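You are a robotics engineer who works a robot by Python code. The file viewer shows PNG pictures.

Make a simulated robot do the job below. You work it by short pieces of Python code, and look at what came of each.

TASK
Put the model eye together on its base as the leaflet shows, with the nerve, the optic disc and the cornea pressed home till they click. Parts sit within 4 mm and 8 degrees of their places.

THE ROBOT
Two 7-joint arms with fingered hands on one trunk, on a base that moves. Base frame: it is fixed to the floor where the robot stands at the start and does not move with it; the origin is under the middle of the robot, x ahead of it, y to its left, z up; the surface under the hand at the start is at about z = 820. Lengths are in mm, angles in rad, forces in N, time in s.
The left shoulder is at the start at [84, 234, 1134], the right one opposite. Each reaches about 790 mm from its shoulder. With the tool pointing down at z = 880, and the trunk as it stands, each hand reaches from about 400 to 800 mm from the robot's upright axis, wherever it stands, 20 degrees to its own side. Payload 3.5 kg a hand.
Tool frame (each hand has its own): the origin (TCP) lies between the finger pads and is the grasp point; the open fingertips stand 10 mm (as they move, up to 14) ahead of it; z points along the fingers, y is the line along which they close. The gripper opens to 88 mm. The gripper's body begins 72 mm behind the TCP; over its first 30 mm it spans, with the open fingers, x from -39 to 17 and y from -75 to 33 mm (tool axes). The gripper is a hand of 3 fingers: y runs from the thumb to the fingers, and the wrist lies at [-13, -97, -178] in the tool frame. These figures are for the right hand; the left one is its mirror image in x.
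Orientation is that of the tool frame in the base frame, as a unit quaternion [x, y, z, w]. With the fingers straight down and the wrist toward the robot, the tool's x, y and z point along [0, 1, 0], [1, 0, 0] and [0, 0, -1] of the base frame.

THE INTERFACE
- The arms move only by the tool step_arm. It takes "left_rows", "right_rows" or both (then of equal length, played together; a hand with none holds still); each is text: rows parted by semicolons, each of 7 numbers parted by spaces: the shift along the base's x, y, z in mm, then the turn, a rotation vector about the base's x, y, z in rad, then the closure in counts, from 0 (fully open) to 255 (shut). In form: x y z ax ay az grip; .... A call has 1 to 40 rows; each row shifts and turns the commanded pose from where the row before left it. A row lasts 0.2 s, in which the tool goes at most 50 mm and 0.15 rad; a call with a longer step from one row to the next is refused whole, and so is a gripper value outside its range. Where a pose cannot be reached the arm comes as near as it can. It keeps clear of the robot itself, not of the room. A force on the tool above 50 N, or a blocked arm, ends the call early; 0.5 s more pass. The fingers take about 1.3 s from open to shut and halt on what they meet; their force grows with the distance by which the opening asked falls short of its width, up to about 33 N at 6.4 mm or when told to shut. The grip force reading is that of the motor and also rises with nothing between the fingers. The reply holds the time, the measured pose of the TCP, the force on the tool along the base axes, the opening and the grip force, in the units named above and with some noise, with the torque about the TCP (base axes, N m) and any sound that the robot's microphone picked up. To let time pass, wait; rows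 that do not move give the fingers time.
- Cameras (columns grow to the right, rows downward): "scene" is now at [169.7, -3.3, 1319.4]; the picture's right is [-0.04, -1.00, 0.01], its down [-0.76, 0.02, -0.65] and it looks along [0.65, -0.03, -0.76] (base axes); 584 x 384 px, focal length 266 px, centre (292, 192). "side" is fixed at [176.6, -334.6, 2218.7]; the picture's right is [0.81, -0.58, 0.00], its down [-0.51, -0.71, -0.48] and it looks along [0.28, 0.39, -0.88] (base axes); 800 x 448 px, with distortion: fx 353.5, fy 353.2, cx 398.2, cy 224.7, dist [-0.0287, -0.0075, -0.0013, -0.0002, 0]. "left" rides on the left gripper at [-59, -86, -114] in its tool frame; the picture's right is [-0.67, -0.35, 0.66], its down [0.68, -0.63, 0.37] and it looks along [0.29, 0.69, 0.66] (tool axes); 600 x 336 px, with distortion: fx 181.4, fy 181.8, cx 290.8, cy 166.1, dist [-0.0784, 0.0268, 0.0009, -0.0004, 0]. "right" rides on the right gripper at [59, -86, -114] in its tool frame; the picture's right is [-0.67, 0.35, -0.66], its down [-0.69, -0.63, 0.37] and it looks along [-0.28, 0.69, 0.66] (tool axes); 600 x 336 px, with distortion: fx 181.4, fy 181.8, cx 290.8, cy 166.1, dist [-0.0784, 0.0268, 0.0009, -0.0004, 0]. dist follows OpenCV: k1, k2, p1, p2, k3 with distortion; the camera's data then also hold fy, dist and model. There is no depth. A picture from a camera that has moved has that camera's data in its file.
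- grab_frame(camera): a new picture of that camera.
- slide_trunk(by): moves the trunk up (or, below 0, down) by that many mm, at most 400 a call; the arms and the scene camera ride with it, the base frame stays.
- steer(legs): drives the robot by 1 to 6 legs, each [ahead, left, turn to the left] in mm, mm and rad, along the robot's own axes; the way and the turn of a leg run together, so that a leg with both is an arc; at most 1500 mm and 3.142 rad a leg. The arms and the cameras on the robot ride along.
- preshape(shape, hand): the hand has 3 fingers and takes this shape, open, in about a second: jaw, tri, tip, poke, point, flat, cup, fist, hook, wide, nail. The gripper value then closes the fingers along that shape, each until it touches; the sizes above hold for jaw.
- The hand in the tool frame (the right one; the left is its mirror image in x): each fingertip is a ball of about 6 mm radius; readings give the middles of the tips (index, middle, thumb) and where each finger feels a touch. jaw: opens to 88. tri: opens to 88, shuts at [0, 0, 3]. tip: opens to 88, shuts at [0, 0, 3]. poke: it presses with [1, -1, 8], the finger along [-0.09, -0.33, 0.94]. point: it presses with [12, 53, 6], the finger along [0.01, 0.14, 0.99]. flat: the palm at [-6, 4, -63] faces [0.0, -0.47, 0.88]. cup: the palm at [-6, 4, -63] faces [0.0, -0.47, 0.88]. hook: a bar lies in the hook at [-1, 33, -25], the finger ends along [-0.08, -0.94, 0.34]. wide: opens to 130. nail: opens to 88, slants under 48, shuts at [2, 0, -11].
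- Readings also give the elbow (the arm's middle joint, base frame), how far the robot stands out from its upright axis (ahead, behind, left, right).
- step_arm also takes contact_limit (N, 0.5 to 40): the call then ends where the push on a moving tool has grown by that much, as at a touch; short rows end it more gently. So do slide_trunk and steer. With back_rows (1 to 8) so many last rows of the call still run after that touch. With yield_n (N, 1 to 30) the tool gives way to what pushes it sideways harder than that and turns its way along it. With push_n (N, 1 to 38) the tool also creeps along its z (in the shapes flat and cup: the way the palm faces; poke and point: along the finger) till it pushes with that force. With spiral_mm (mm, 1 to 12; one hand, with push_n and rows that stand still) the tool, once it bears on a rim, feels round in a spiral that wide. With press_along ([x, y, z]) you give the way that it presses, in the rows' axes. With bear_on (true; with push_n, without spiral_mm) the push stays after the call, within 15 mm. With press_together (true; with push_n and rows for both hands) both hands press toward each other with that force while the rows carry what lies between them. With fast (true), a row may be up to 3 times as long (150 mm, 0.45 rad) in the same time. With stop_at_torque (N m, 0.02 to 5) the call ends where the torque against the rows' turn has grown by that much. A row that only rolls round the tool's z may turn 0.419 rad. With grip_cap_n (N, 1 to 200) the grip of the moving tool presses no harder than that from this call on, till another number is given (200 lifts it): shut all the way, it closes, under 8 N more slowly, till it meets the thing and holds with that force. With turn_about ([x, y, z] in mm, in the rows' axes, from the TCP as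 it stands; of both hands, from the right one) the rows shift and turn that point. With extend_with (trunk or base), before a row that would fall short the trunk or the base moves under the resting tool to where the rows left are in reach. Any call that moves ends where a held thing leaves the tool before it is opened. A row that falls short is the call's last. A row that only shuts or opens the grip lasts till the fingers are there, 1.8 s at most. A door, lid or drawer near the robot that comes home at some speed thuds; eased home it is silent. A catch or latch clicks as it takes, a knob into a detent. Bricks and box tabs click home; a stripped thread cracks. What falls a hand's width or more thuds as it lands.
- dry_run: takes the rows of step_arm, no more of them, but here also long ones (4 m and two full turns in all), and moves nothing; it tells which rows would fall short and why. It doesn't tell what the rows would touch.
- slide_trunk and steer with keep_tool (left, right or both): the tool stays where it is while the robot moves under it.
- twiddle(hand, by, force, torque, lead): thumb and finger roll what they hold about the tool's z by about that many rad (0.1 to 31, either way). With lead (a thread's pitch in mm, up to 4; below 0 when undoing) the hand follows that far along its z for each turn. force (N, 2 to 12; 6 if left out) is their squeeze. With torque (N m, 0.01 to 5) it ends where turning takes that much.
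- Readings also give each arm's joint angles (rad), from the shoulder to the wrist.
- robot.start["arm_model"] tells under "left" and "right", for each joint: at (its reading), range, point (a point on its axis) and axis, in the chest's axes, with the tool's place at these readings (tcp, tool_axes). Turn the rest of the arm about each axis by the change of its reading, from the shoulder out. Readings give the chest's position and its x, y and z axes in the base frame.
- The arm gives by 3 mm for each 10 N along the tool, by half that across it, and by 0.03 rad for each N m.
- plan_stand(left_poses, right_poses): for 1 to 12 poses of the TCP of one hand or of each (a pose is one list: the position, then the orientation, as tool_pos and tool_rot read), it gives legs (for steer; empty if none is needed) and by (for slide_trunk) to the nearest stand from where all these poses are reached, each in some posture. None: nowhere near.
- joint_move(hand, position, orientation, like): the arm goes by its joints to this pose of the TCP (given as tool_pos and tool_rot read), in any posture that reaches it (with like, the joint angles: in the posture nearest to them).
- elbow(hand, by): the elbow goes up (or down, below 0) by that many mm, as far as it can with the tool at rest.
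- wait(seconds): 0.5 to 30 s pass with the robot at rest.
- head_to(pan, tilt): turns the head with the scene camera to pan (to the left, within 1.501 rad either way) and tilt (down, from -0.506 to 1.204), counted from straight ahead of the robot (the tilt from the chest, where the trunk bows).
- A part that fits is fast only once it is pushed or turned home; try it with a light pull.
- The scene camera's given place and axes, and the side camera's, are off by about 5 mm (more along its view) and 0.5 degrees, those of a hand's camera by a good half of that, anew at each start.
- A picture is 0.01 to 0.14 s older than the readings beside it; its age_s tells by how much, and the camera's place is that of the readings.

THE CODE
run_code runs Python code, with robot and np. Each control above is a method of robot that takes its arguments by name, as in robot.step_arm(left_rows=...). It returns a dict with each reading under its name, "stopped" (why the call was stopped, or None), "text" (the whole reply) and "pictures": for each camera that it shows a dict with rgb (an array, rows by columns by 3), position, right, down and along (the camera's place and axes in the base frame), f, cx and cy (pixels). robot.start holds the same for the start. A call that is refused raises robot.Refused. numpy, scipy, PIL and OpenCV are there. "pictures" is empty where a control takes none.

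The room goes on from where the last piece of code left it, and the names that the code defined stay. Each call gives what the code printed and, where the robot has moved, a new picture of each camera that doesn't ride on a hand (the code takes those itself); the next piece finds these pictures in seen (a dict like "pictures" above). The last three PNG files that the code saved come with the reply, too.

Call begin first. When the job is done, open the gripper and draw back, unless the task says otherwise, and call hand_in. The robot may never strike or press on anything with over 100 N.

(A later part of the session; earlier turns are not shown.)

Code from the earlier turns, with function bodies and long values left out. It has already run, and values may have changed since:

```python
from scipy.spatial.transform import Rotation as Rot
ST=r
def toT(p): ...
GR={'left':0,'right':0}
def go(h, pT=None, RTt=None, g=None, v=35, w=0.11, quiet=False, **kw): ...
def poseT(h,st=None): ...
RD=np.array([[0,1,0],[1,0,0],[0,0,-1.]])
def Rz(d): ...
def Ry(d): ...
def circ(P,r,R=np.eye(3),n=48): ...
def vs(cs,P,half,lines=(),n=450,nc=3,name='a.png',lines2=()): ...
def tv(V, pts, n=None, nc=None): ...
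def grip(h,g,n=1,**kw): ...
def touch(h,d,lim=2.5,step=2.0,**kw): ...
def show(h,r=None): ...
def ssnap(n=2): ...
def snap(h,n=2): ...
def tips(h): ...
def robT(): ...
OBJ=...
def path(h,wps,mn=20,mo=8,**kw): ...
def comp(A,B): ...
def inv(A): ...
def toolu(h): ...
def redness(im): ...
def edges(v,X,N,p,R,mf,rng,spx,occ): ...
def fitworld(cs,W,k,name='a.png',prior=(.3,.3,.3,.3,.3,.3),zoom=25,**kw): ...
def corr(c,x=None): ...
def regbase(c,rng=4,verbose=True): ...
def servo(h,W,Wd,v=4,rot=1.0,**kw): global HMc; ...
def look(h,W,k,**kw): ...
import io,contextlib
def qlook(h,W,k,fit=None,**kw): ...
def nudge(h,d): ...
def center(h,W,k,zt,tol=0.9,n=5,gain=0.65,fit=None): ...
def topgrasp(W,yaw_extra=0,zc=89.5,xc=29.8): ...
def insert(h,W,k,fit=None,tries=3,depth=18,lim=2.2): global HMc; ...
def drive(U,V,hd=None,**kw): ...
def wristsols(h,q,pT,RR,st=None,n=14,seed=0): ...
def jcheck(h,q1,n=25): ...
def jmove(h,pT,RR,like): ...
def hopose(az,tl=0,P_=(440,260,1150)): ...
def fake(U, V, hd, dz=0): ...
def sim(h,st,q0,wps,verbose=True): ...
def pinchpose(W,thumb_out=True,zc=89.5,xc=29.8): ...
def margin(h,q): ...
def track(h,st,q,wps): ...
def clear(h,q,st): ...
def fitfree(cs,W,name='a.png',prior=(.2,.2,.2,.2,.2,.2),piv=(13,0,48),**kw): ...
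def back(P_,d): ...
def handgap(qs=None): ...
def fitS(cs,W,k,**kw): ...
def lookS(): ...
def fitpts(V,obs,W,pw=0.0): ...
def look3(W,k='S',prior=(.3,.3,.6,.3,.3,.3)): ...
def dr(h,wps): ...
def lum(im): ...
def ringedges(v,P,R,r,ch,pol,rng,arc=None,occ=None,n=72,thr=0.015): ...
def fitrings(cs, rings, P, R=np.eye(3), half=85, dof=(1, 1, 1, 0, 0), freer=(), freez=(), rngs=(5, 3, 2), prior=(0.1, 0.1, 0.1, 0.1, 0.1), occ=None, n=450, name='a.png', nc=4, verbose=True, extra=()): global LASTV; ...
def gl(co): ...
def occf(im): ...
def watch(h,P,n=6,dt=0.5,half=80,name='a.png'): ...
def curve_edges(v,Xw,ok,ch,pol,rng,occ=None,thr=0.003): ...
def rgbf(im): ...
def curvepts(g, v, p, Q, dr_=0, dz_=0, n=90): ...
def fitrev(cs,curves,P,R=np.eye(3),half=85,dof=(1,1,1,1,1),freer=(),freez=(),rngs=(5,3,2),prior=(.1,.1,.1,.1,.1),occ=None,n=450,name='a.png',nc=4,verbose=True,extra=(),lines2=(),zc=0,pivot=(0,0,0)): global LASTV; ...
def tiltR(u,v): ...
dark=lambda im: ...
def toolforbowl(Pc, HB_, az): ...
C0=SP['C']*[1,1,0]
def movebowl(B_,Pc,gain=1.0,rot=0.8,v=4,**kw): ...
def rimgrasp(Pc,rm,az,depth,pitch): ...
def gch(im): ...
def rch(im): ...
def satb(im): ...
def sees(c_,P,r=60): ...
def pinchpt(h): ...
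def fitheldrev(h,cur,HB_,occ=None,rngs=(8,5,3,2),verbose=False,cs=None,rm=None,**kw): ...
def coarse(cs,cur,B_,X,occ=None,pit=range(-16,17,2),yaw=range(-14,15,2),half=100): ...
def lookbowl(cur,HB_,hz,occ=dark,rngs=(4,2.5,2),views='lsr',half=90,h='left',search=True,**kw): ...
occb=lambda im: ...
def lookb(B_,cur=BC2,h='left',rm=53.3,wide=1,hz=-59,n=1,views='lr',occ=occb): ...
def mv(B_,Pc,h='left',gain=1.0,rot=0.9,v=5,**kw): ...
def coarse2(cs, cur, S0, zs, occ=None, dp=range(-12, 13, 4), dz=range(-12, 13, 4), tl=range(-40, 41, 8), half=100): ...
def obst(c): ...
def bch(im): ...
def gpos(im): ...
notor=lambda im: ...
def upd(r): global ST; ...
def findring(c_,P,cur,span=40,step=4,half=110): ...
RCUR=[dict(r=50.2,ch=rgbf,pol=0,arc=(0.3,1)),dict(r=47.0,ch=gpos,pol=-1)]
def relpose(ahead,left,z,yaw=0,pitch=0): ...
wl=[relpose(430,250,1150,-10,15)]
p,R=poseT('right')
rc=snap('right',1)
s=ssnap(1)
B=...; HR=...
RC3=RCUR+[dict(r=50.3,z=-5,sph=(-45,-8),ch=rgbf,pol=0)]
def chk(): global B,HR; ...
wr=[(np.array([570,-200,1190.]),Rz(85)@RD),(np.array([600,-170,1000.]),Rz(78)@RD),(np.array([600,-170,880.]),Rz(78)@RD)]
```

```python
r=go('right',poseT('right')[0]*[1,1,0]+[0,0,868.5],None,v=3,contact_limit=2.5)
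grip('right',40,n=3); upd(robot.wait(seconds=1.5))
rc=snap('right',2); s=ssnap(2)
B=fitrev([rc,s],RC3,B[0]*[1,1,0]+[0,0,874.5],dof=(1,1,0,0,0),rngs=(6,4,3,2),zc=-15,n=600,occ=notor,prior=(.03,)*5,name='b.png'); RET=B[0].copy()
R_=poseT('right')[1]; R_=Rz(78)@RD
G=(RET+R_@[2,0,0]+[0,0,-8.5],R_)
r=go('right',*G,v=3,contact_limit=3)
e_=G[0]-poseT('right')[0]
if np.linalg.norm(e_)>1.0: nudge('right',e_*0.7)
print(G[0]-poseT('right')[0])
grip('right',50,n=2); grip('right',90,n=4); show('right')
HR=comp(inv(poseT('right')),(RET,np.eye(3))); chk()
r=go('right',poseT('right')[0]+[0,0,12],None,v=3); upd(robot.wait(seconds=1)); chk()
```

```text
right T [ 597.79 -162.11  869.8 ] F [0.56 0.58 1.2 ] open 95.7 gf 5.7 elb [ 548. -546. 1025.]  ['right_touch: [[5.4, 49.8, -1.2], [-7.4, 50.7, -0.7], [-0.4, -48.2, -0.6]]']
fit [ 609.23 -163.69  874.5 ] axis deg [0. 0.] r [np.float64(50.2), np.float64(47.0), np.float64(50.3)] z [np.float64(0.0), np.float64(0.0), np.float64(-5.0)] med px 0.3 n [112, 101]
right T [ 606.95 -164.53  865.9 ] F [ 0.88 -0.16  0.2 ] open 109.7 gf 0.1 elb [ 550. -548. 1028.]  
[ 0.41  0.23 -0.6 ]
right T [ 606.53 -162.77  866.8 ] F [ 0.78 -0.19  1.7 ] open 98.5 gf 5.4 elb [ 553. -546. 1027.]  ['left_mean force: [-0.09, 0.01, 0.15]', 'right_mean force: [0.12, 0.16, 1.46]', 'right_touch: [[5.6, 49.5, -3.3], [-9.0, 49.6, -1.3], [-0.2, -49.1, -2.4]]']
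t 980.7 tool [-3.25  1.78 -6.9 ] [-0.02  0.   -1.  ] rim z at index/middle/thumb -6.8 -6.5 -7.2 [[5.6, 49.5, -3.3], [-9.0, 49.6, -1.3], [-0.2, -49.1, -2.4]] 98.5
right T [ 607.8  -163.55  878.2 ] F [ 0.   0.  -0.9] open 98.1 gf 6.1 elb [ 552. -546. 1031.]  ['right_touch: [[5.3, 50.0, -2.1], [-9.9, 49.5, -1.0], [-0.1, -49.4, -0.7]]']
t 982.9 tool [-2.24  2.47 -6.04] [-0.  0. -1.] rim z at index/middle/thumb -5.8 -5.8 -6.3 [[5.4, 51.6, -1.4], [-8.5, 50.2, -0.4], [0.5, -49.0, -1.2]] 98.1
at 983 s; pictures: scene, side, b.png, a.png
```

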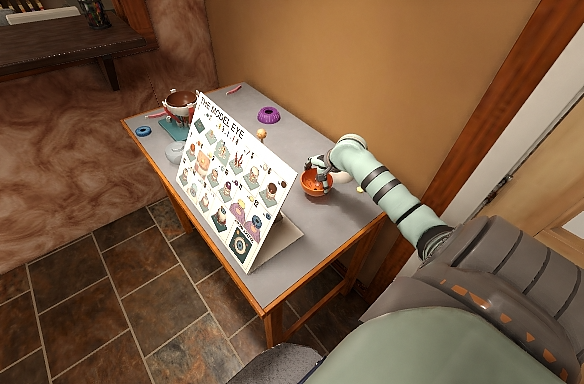

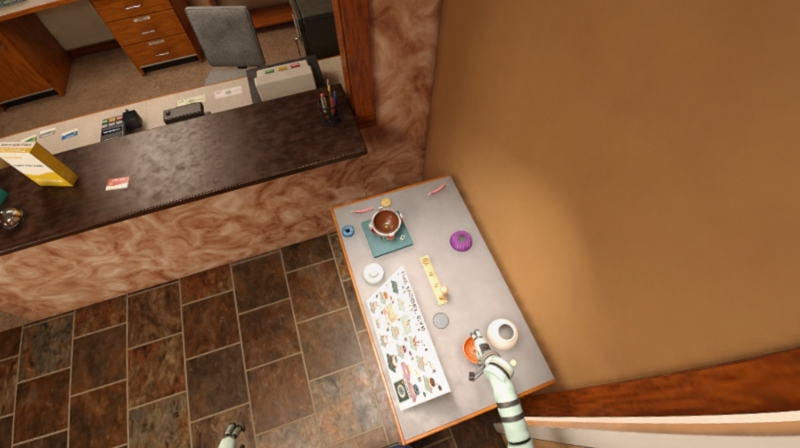

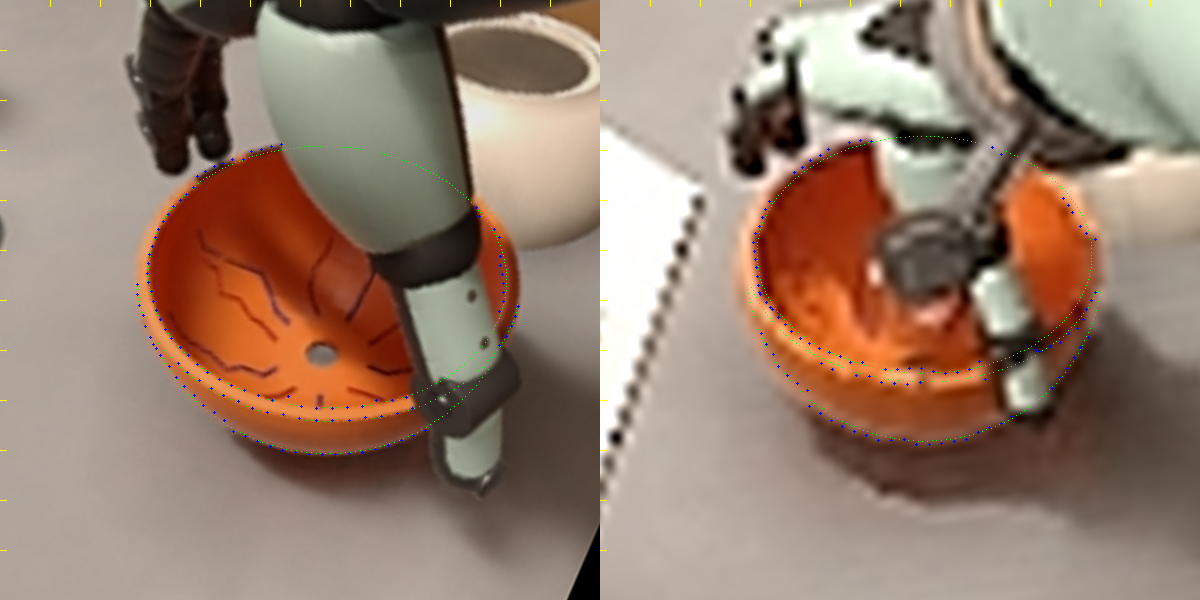

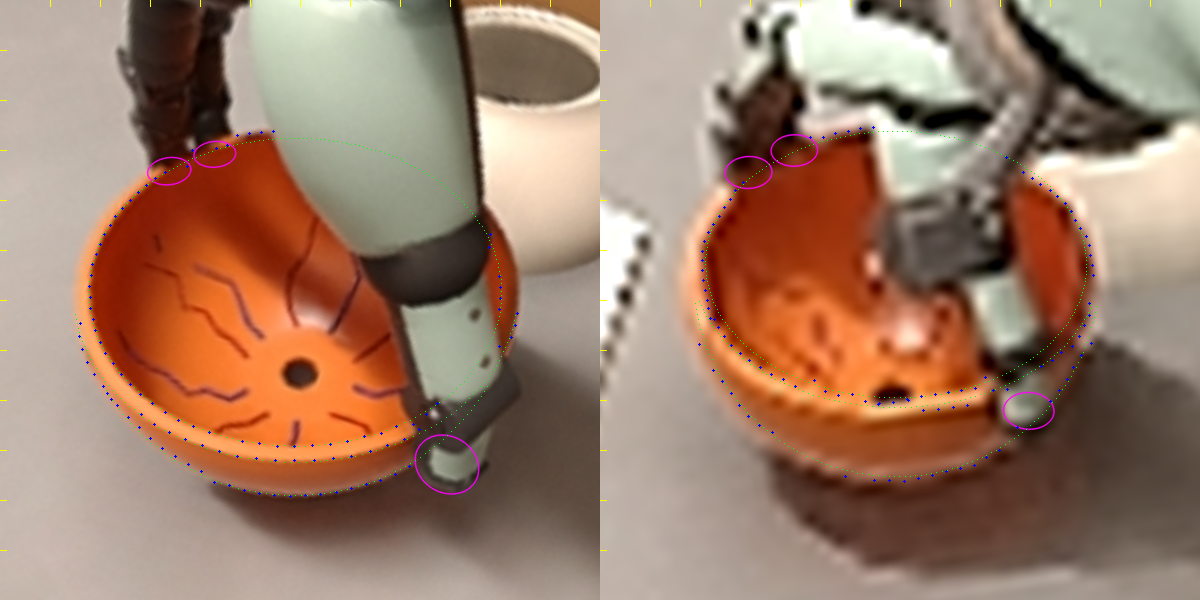

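```python
p,R=poseT('right')
wr=[(p+[-5,-10,110],R),(np.array([570,-200,1190.]),Rz(85)@RD),relpose(440,-280,1200,20)]
path('right',wr,mn=25,v=25,w=0.07)
upd(robot.head_to(pan=-0.35,tilt=0.75)); chk()
t=ST.get('right_touch'); assert t and all(a is not None for a in t) and HR[0][2]<-4
drive(-150,-610,0); chk()
drive(-130,200); chk(); print(ST['stands out'])
```

```text
right T [ 395.88 -179.11 1200.4 ] F [ 0.14 -0.48 -1.2 ] open 97.7 gf 5.6 elb [ 613. -436. 1217.]  ['right_touch: [[4.8, 50.8, -0.8], [-9.5, 50.0, 0.0], [0.8, -48.9, -0.7]]']
t 990.3 tool [-1.38  1.86 -4.66] [ 0.   -0.01 -1.  ] rim z at index/middle/thumb -5.1 -5.1 -4.2 [[5.0, 51.9, -0.3], [-9.2, 49.9, 0.5], [-0.2, -49.3, -0.8]] 97.7
robot [-147.99 -610.73   -0.5 ]  ['right_touch: [[4.7, 50.5, -2.2], [-9.3, 50.5, -0.2], [-0.7, -49.4, -1.2]]']
t 995.9 tool [-2.72  1.71 -7.58] [ 0.12  0.02 -0.99] rim z at index/middle/thumb -5.5 -7.2 -8.5 [[4.7, 50.5, -2.2], [-9.3, 50.5, -0.2], [-0.7, -49.4, -1.2]] 95.2
robot [-135.33  209.41   -0.16]  ['right_touch: [[5.2, 51.3, -1.2], [-8.4, 50.2, -1.1], [-0.2, -48.2, -2.0]]']
t 1000.8 tool [-1.88  2.02 -6.31] [ 0.1   0.02 -1.  ] rim z at index/middle/thumb -4.8 -6.1 -7.0 [[5.2, 51.3, -1.2], [-8.4, 50.2, -1.1], [-0.2, -48.2, -2.0]] 98.8
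[509.0, 258.0, 379.0, 575.0]
at 1001 s; pictures: scene, side, a.png
```

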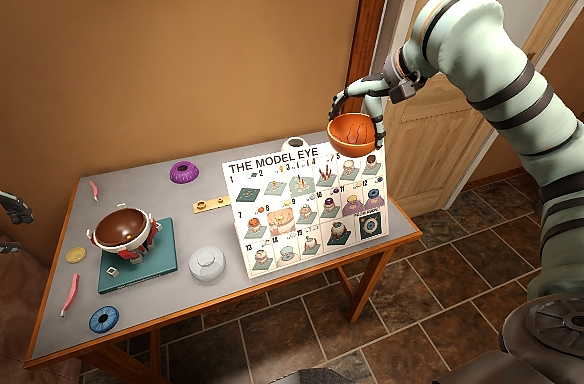

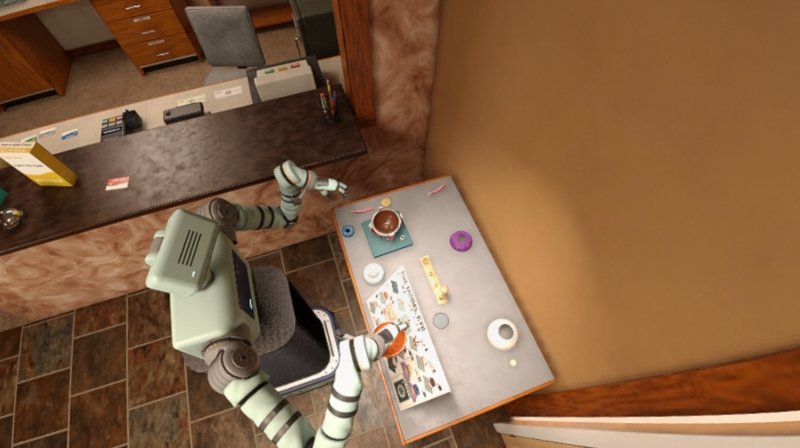

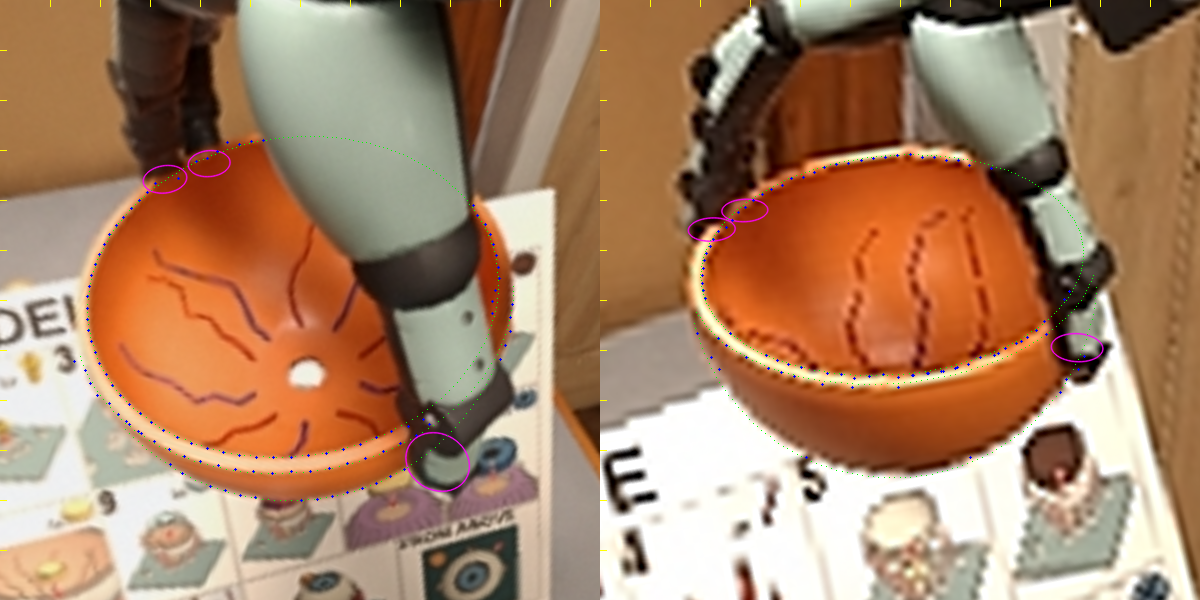

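```python
SKIP={'eye','nerve'}
Re=Rz(46.6)@RD
for U_,V_ in [(-40,209),(-20,190)]:
    st=fake(U_,V_,0,0); print('---',U_,V_)
    sim('right',st,ST['right_joint angles'],[(np.array([420,300,1190.]),Re),(C0+[0,0,1060],Re),(C0+[0,0,945],Re)])
    for P,yaw,pt in [((400,560,1020),-30,0),((420,570,1020),-20,5)]:
        sim('left',st,ST['left_joint angles'],[(np.array([400,540,1120.]),Rz(-20)@Ry(-10)@RD),(np.array(P,float),Rz(yaw)@Ry(-pt)@RD)])
```

```text
--- -40 209
[ 420.  300. 1190.] ik 0.000 {} elb [ 302.  -19. 1222.] q [ 1.41  0.31 -0.71  1.61  1.63 -1.92  1.14]
[ 456.  418. 1060.] ik 0.000 {} elb [ 271.   87. 1181.] q [ 1.38 -0.07 -0.84  1.03  1.19 -1.45  0.8 ]
[456. 418. 945.] ik 0.002 {'mE': (28, 'finger'), 'mN': (20, 'finger'), 'mW': (25, 'finger'), 'mS': (28, 'finger')} elb [ 249.   93. 1134.] q [ 1.22 -0.14 -0.96  0.87  1.01 -1.15  0.66]
[ 400.  540. 1120.] ik 0.000 {} elb [ 168.  541. 1022.] q [ 0.57  0.33  0.55  2.16  1.86 -2.77  0.92]
[ 400.  560. 1020.] ik 0.000 {} elb [ 156.  494. 1000.] q [ 0.54  0.15  0.66  1.96  1.71 -2.82  0.5 ]
[ 400.  540. 1120.] ik 0.000 {} elb [ 168.  541. 1022.] q [ 0.57  0.33  0.55  2.16  1.86 -2.77  0.92]
[ 420.  570. 1020.] ik 0.000 {} elb [ 173.  452. 1008.] q [ 0.63  0.01  0.82  1.97  1.28 -2.56  0.2 ]
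--- -20 190
[ 420.  300. 1190.] ik 0.000 {} elb [ 322.  -26. 1227.] q [ 1.44  0.28 -0.74  1.63  1.63 -1.93  1.22]
[ 456.  418. 1060.] ik 0.000 {} elb [ 286.   79. 1184.] q [ 1.4  -0.11 -0.87  1.04  1.18 -1.45  0.87]
[456. 418. 945.] ik 0.000 {'mE': (28, 'finger'), 'mN': (20, 'finger'), 'mW': (25, 'finger'), 'mS': (28, 'finger')} elb [ 264.   84. 1136.] q [ 1.23 -0.17 -1.01  0.88  1.   -1.15  0.74]
[ 400.  540. 1120.] ik 0.000 {} elb [ 170.  546. 1020.] q [ 0.51  0.4   0.59  2.19  1.97 -2.76  0.95]
[ 400.  560. 1020.] ik 0.000 {} elb [155. 504. 995.] q [ 0.46  0.23  0.66  1.99  1.83 -2.81  0.55]
[ 400.  540. 1120.] ik 0.000 {} elb [ 170.  546. 1020.] q [ 0.51  0.4   0.59  2.19  1.97 -2.76  0.95]
[ 420.  570. 1020.] ik 0.000 {} elb [ 194.  435. 1009.] q [ 0.64  0.01  0.91  2.    1.41 -2.71  0.25]
at 1001 s; pictures: none, as the robot has not moved
```

```python
drive(-35,205)
wl=[(np.array([410,550,1120.]),Rz(-20)@Ry(-10)@RD),(np.array([420,570,1020.]),Rz(-20)@Ry(-8)@RD)]
if dr('left',wl): path('left',wl,mn=30)
upd(robot.head_to(pan=0.45,tilt=0.9))
Ht=comp(inv(poseT('right')),B); 
def toolforheld(Pc,H_,yaw):
    R0=Rz(yaw)@RD; a=R0@H_[1][:,2]; R=Rot.from_rotvec(np.cross(a,[0,0,1])).as_matrix()@R0
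    return np.array(Pc,float)-R@H_[0],R
wr=[(np.array([420,300,1190.]),Re),toolforheld(C0+[0,0,1070],HR,46.6),toolforheld(C0+[0,0,1015],HR,46.6)]
dr('right',wr); path('right',wr,mn=30,v=25,w=0.07); print(handgap())
NL=[circ(C0+[0,0,899],4),circ(C0+[1,1,946.3],55.2),circ(C0+[1,1,946.3],51.4)]
def lookr(cur,H_,hz,h='right',occ=notor,views='lrs',rngs=(5,3,2),half=85,**kw):
    with contextlib.redirect_stdout(io.StringIO()):
        cs=[]
        if 'l' in views: cs.append(snap('left',1))
        if 'r' in views: cs.append(snap('right',1))
        if 's' in views: cs.append(ssnap(1))
        B_,H_=fitheldrev(h,cur,H_,cs=cs,occ=occ,rngs=rngs,lines2=NL,half=half,**kw)
    print('  centre',B_[0]-C0,'axis',np.degrees(B_[1][:2,2]),'hole',B_[0]+B_[1][:,2]*hz-C0,'| tool',H_[0],'TCP',poseT(h)[0],'F',toT(ST[h+'_contact_force']),ST.get(h+'_touch'))
    return B_,H_
B,HR=lookr(RC3,HR,-54)
```

```text
robot [-35.97 202.27  -0.44]  ['right_touch: [[4.8, 50.1, -1.9], [-9.5, 50.0, 0.2], [0.3, -49.0, -1.2]]']
every row is in reach
left T [ 421.34  571.31 1019.5 ] F [-0.19 -0.78  0.1 ] open 27.8 gf 0.0 elb [127. 518. 990.]  ['right_touch: [[5.1, 50.5, -1.9], [-9.1, 50.0, -0.5], [0.4, -48.4, 0.6]]']
every row is in reach
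right T [ 453.46  418.25 1011.7 ] F [ 0.01  1.04 -0.2 ] open 93.6 gf 5.5 elb [ 276.   67. 1173.]  ['right_touch: [[5.0, 50.3, 0.6], [-8.9, 50.4, 1.0], [-0.1, -49.5, -0.7]]']
(np.float64(90.42745035973464), 'finger', 'finger')
  centre [   0.7    -0.23 1013.85] axis [-1.03  2.45] hole [  1.67  -2.54 959.91] | tool [-2.48  1.43 -2.38] TCP [ 453.46  418.25 1011.7 ] F [ 0.01  1.04 -0.2 ] [[5.0, 50.3, 0.6], [-8.9, 50.4, 1.0], [-0.1, -49.5, -0.7]]
at 1015 s; pictures: scene, side, a.png
```

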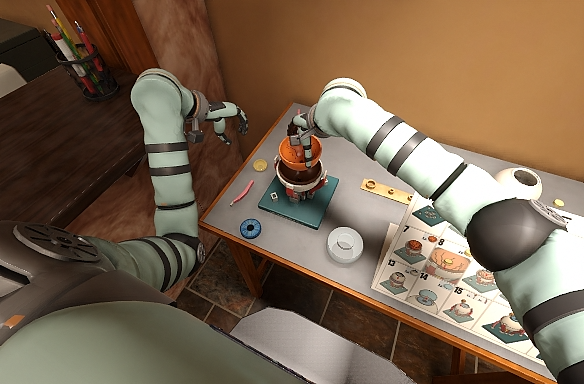

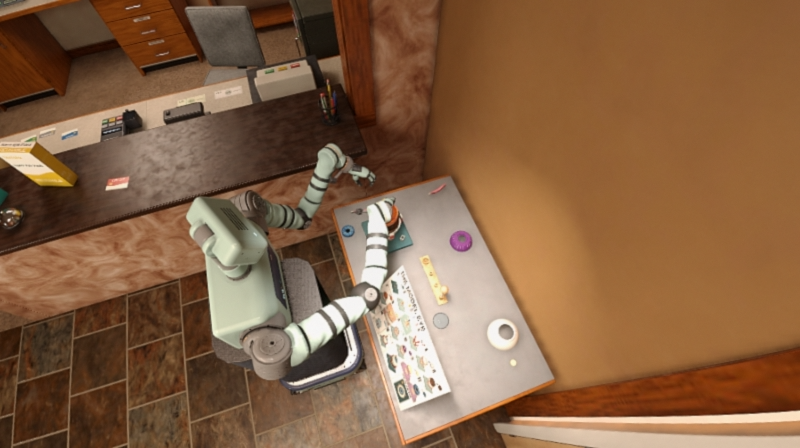

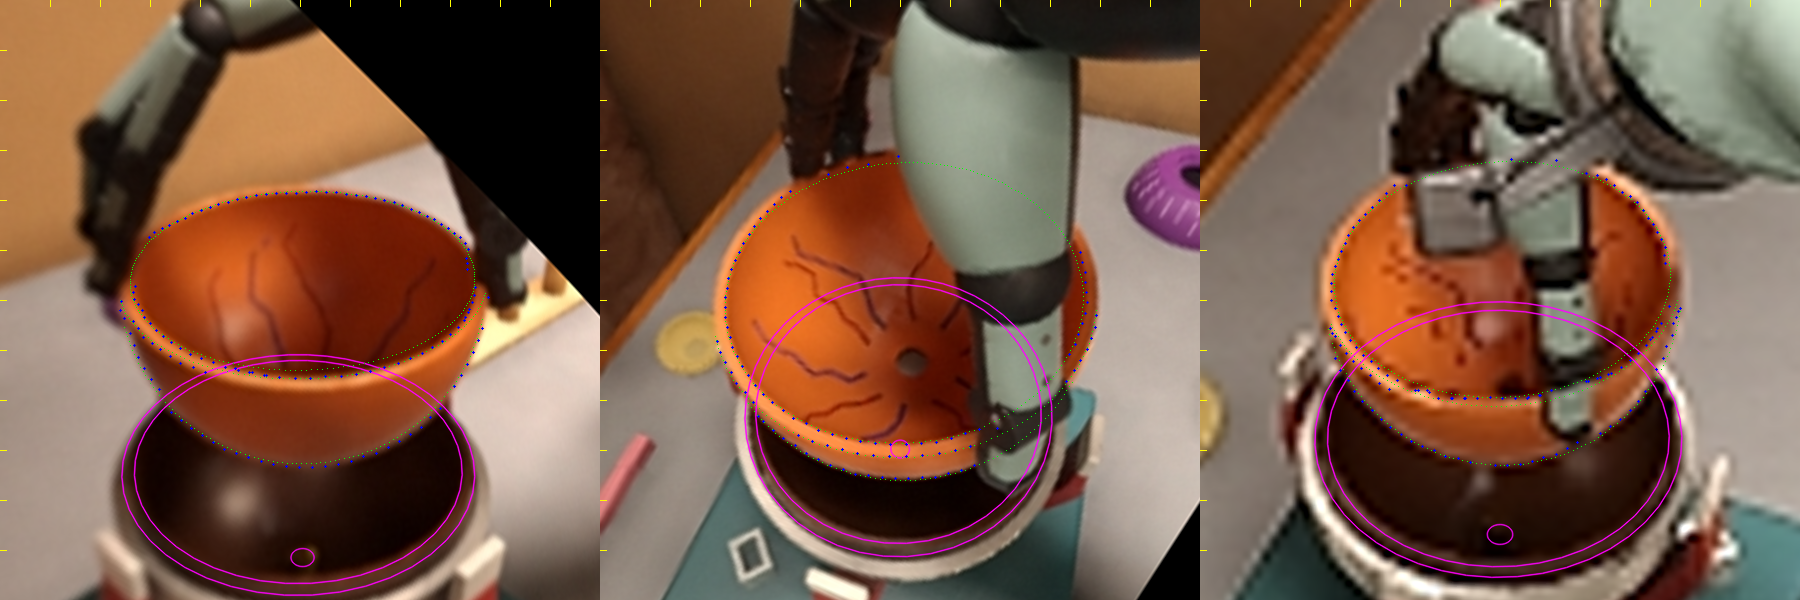

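```python
B=mv(B,C0+[0.5,0.5,975],h='right',v=12,rot=0.8)
B,HR=lookr(RC3,HR,-54)
B=mv(B,C0+[0.5,0.5,960],h='right',v=6,rot=0.7,gain=0.7,contact_limit=2.5)
B,HR=lookr(RC3,HR,-54)
```

```text
centre [  0.34  -0.54 974.9 ] axis [-0.82  0.49] hole [  1.11  -1.   920.91] | tool [-2.4   1.43 -2.38] TCP [453.13 417.94 972.8 ] F [ 0.59  0.49 -1.3 ] [[5.1, 48.9, 0.0], [-9.3, 48.4, 0.9], [0.4, -49.2, -0.6]]
  centre [  0.4    0.72 958.49] axis [-2.74  1.64] hole [  2.98  -0.82 904.57] | tool [-2.11  0.88 -2.89] TCP [453.73 419.47 955.9 ] F [-0.8  -0.13 -1.4 ] [[4.3, 49.4, 0.2], [-8.9, 49.1, 1.1], [-0.2, -48.2, -1.3]]
at 1017 s; pictures: scene, side, a.png
```

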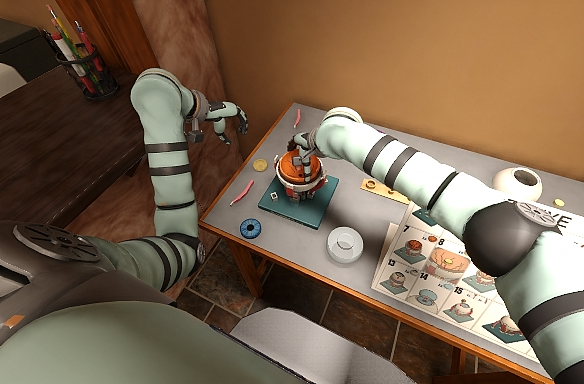

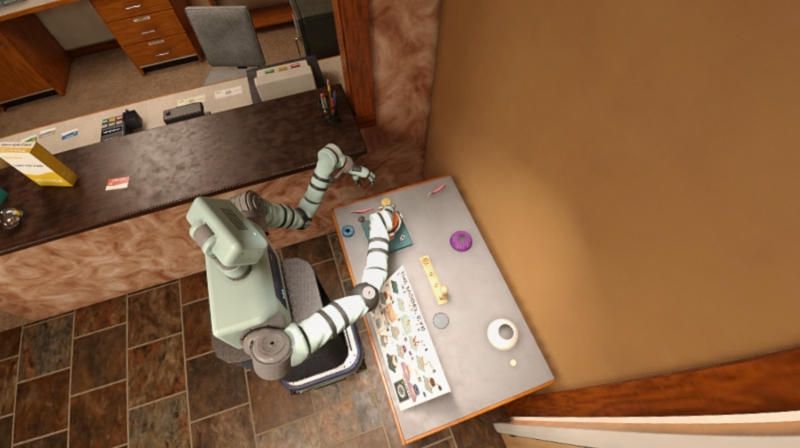

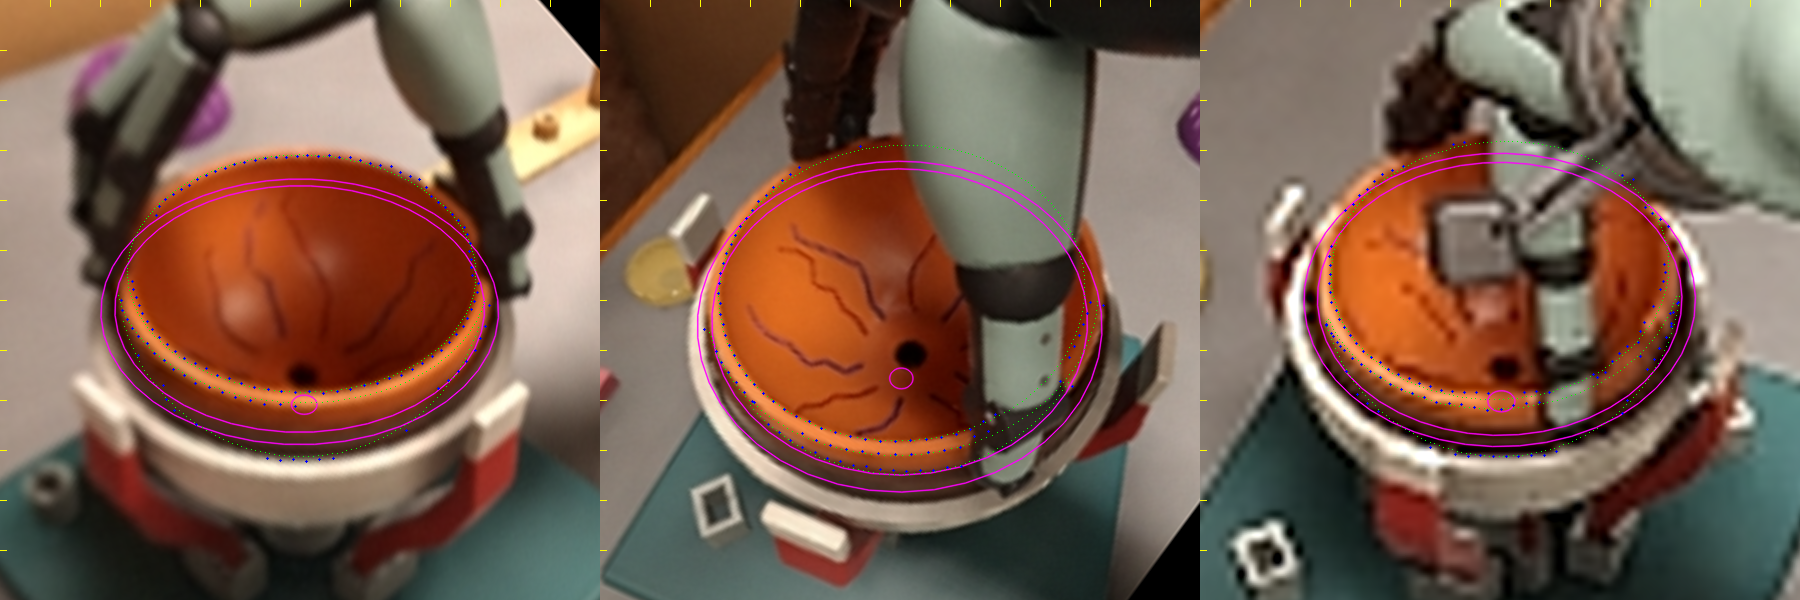

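```python
print(tv(LASTV,[(303,375),(910,353),(1504,368)])-np.r_[C0,0])
B=mv(B,C0+[0.3,0.3,957],h='right',v=2,rot=0.9,gain=0.7,contact_limit=2.5)
r=touch('right',[0,0,-5],lim=1.8,step=1.0)
B,HR=lookr(RC3,HR,-54)
```

```text
[  2.41  -0.89 911.16   1.42]
right T [454.23 419.52 955.6 ] F [-0.22  0.04  1.2 ] open 92.4 gf 5.8 elb [ 273.   66. 1162.] STOP stopped in row 4 (right hand): the force on the tool changed by as much as was asked; the commanded pose now lies on the row's line, as far along as t ['right_touch: [[4.9, 49.4, 2.0], [-8.6, 51.0, 2.2], [0.9, -48.8, 0.2]]']
  centre [  1.17   1.6  958.24] axis [-1.65  3.53] hole [  2.72  -1.73 904.36] | tool [-1.56  1.63 -2.96] TCP [454.23 419.52 955.6 ] F [-0.22  0.04  1.2 ] [[4.9, 49.4, 2.0], [-8.6, 51.0, 2.2], [0.9, -48.8, 0.2]]
at 1019 s; pictures: scene, side, a.png
```

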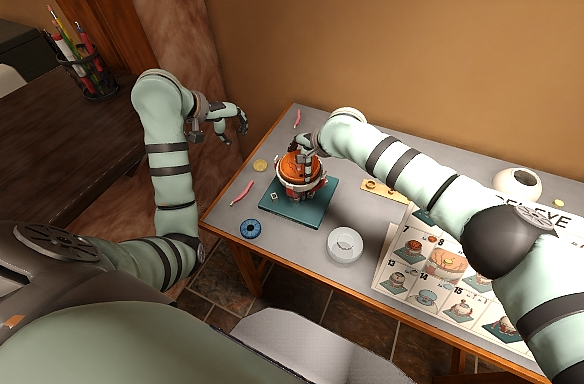

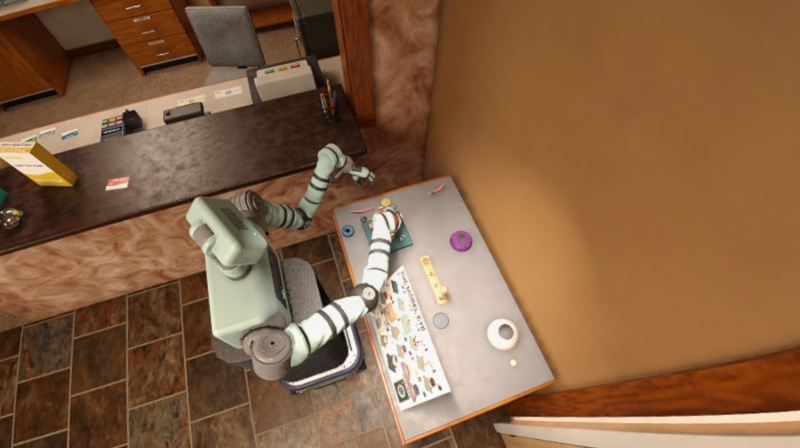

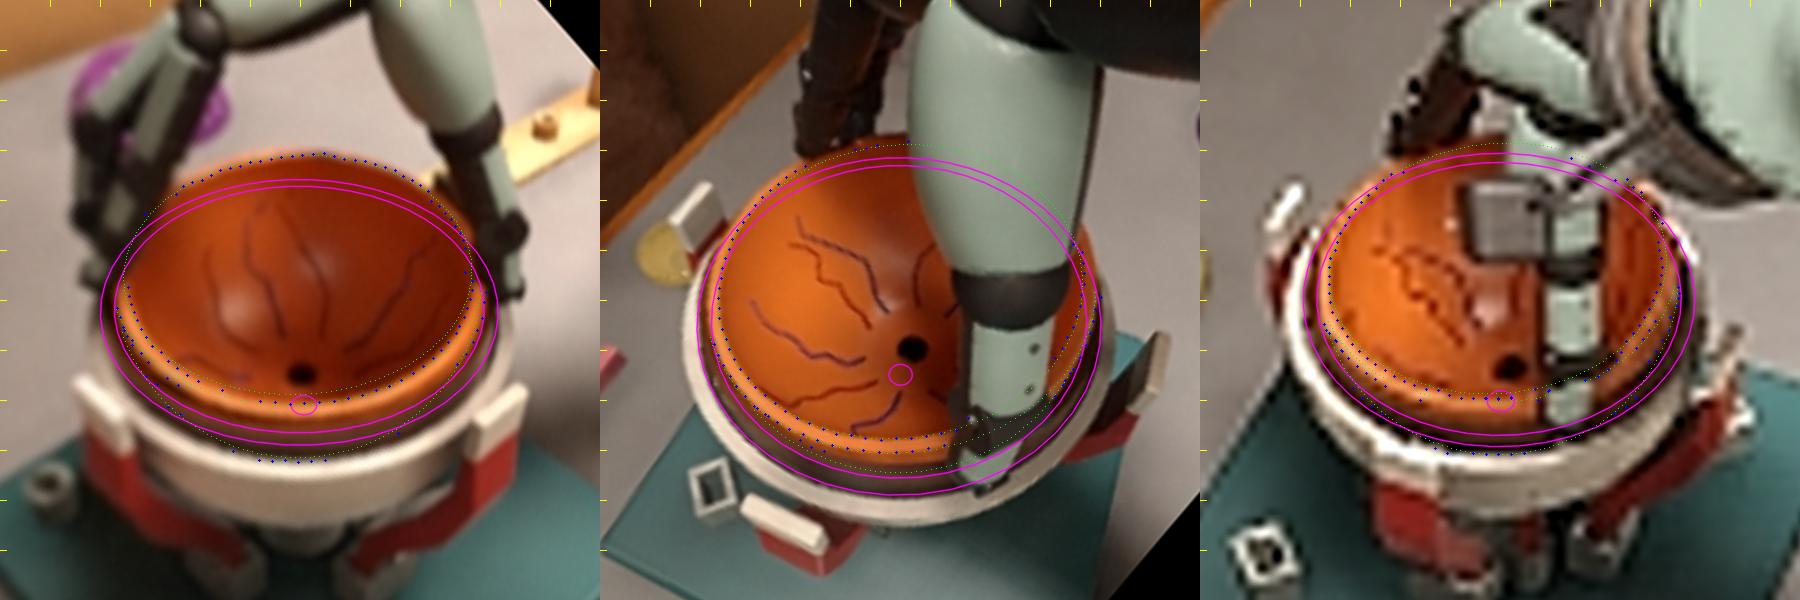

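```python
nudge('right',np.array([-0.8,0.3,0.6]))
grip('right',42,n=3); upd(robot.wait(seconds=1))
r=go('right',poseT('right')[0]+[0,0,40],None,v=10)
upd(robot.wait(seconds=1))
c=snap('left',2); rc=snap('right',2); s=ssnap(2)
B=fitrev([c,rc,s],RCUR,C0+[0.7,0.7,946],rngs=(5,3,2),n=600,zc=-15,occ=notor,lines2=NL[:1],half=80); print(B[0]-C0)
```

```text
right T [452.74 420.33 995.2 ] F [ 0.35 -0.84  0.2 ] open 109.2 gf 0.0 elb [ 283.   55. 1183.]  
fit [456.67 417.48 947.68] axis deg [-2.21  3.58] r [np.float64(50.2), np.float64(47.0)] z [np.float64(0.0), np.float64(0.0)] med px 0.25 n [103, 73, 96]
[  1.    -0.13 947.68]
at 1025 s; pictures: scene, side, a.png
```

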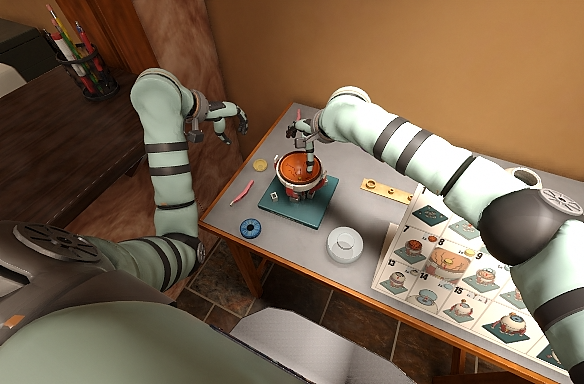

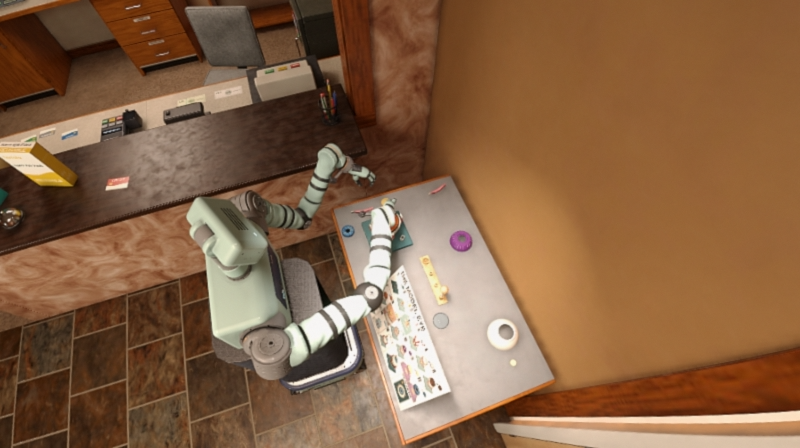

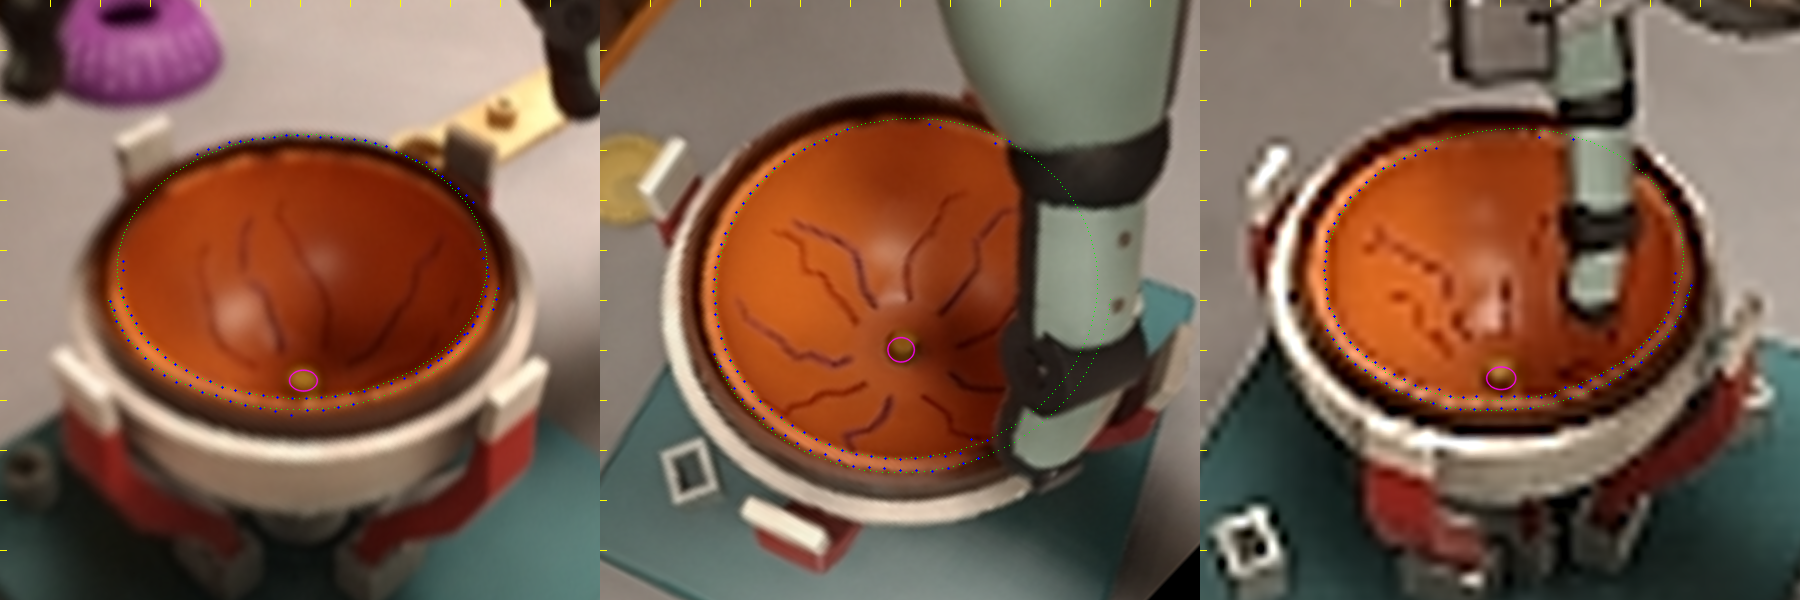

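```python
SKIP=set()
path('right',[(np.array([440,380,1080.]),Re),(np.array([400,200,1200.]),Rz(40)@RD)],mn=30)
EV=[]
for P,yaw,pt in [((430,490,1010),-20,8),((470,470,1020),0,-5)]:
    wl=[(np.array(P,float),Rz(yaw)@Ry(-pt)@RD)]
    if dr('left',wl): path('left',wl,mn=30,v=20); upd(robot.wait(seconds=0.5)); EV.append(snap('left',3))
EV.append(ssnap(3))
RC4=[dict(r=50.2,ch=rch,pol=1),dict(r=47.0,ch=gpos,pol=-1)]
B=fitrev(EV,RC4,C0+[0.7,0.7,946],rngs=(3,2.5,2),n=600,zc=-15,occ=None,half=75); print(B[0]-C0)
V=vs(EV,C0+[0,0,897],22,n=500,lines=[circ(C0+[0,0,899],4)],name='b.png')
```

```text
right T [ 400.49  200.85 1199.8 ] F [-0.11 -0.34  0.4 ] open 109.2 gf 0.0 elb [ 281. -151. 1325.]  
every row is in reach
left T [ 429.37  489.13 1010.2 ] F [-0.88  0.16  0.3 ] open 27.8 gf 0.1 elb [112. 508. 979.]  
every row is in reach
left T [ 469.47  470.81 1020.5 ] F [-1.26 -0.68 -0.2 ] open 27.8 gf 0.2 elb [ 174.  491. 1013.]  
fit [456.35 417.44 944.37] axis deg [ 0.66 -0.36] r [np.float64(50.2), np.float64(47.0)] z [np.float64(0.0), np.float64(0.0)] med px 0.24 n [177, 180, 148]
[  0.67  -0.17 944.37]
at 1033 s; pictures: scene, side, a.png, b.png
```

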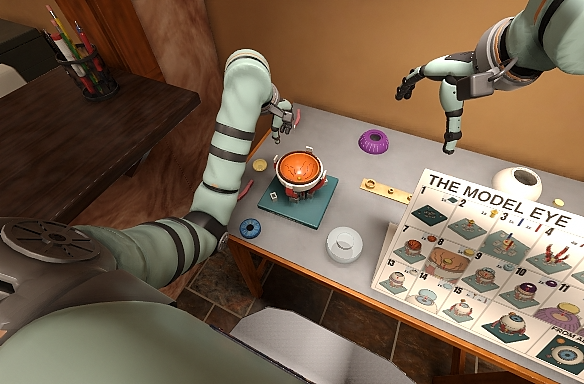

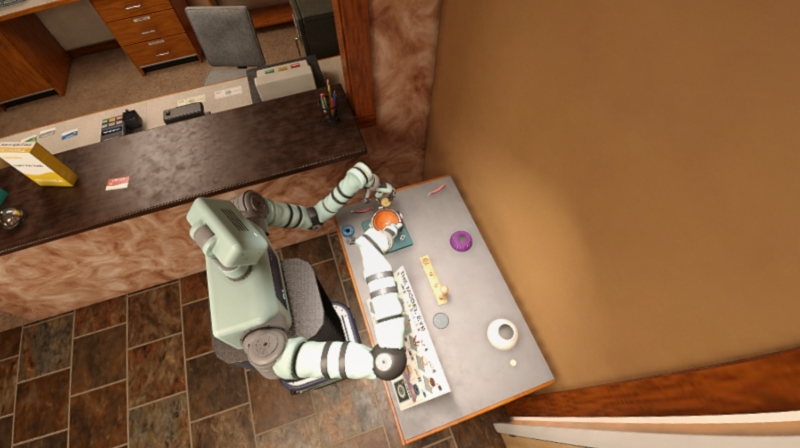

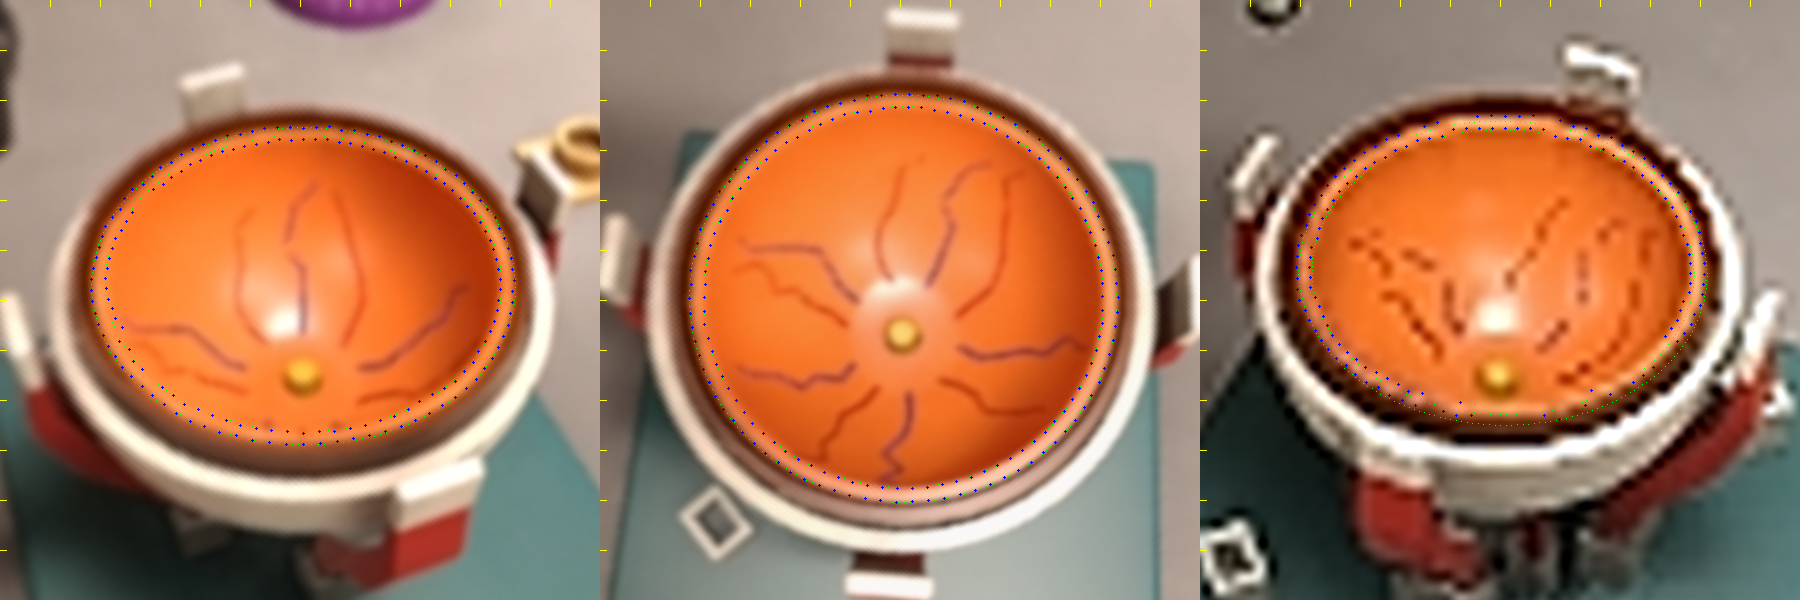

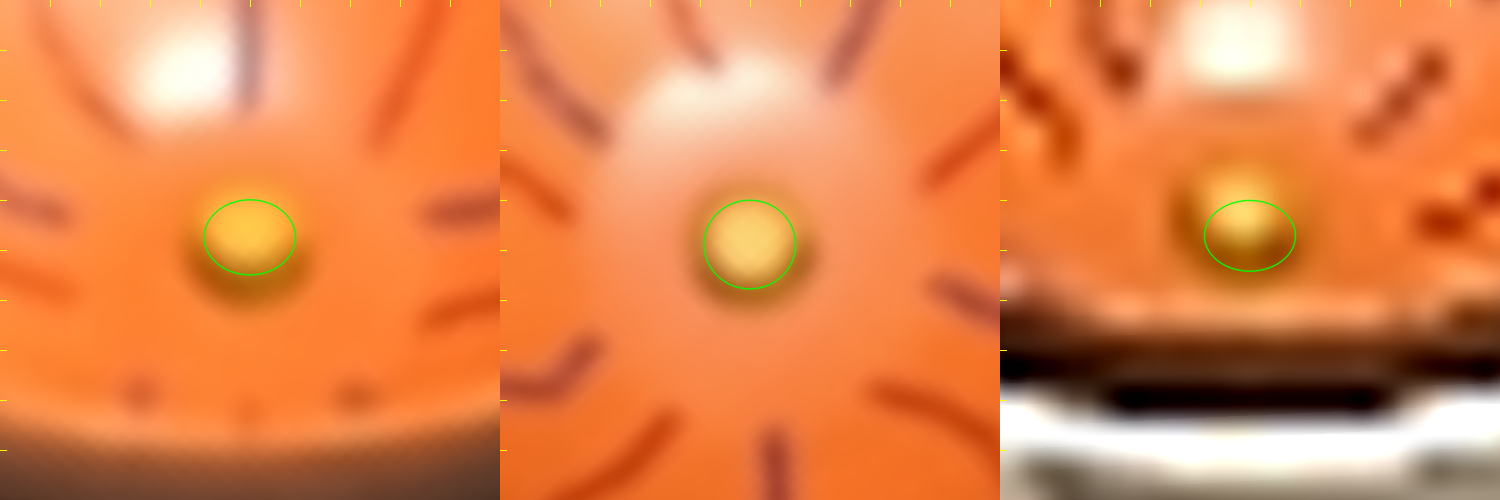

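```python
PIN=C0+[0,0,899.5]; print(tv(V,[(249,232),(750,243),None])-np.r_[C0,0])
def parkL():
    p,R=poseT('left'); wl=[(np.r_[p[:2],max(p[2],1120)],R),relpose(430,250,1150,-10,15)]; path('left',wl,mn=30)
    if ST['stands out'][2]>400: upd(robot.elbow(hand='left',by=-70))
def parkR():
    p,R=poseT('right'); path('right',[(np.r_[p[:2],max(p[2],1190)],R),relpose(440,-280,1200,20)],mn=25,v=25,w=0.07)
def to_right(U_=110,V_=-620):
    drive(-140,robT()[1]); drive(-150,-620,90); upd(robot.head_to(pan=-0.7,tilt=0.8)); drive(U_,V_)
def to_eye(U_=-35,V_=205):
    drive(-150,-615,0); drive(-135,V_); upd(robot.head_to(pan=0.45,tilt=0.9)); drive(U_,V_)
parkL(); parkR()
upd(robot.preshape(shape='jaw',hand='right')); GR['right']=0; grip('right',140)
print(ST['stands out'])
to_right(); print(ST['stands out'])
```

```text
[ -0.07   0.   899.75   0.07]
left T [ 392.74  448.54 1150.5 ] F [0.01 0.32 0.4 ] open 27.8 gf 0.0 elb [ 168.  585. 1046.]  
right T [ 399.11  -80.28 1200.9 ] F [-0.02  0.41 -0.4 ] open 109.2 gf 0.0 elb [  96. -313. 1336.]  
[494.0, 261.0, 413.0, 585.0]
robot [-140.41  201.87   -0.27]  
robot [-160.03 -626.47   88.25]  
robot [ 111.59 -616.79   87.91]  
[494.0, 257.0, 411.0, 587.0]
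at 1057 s; pictures: scene, side
```

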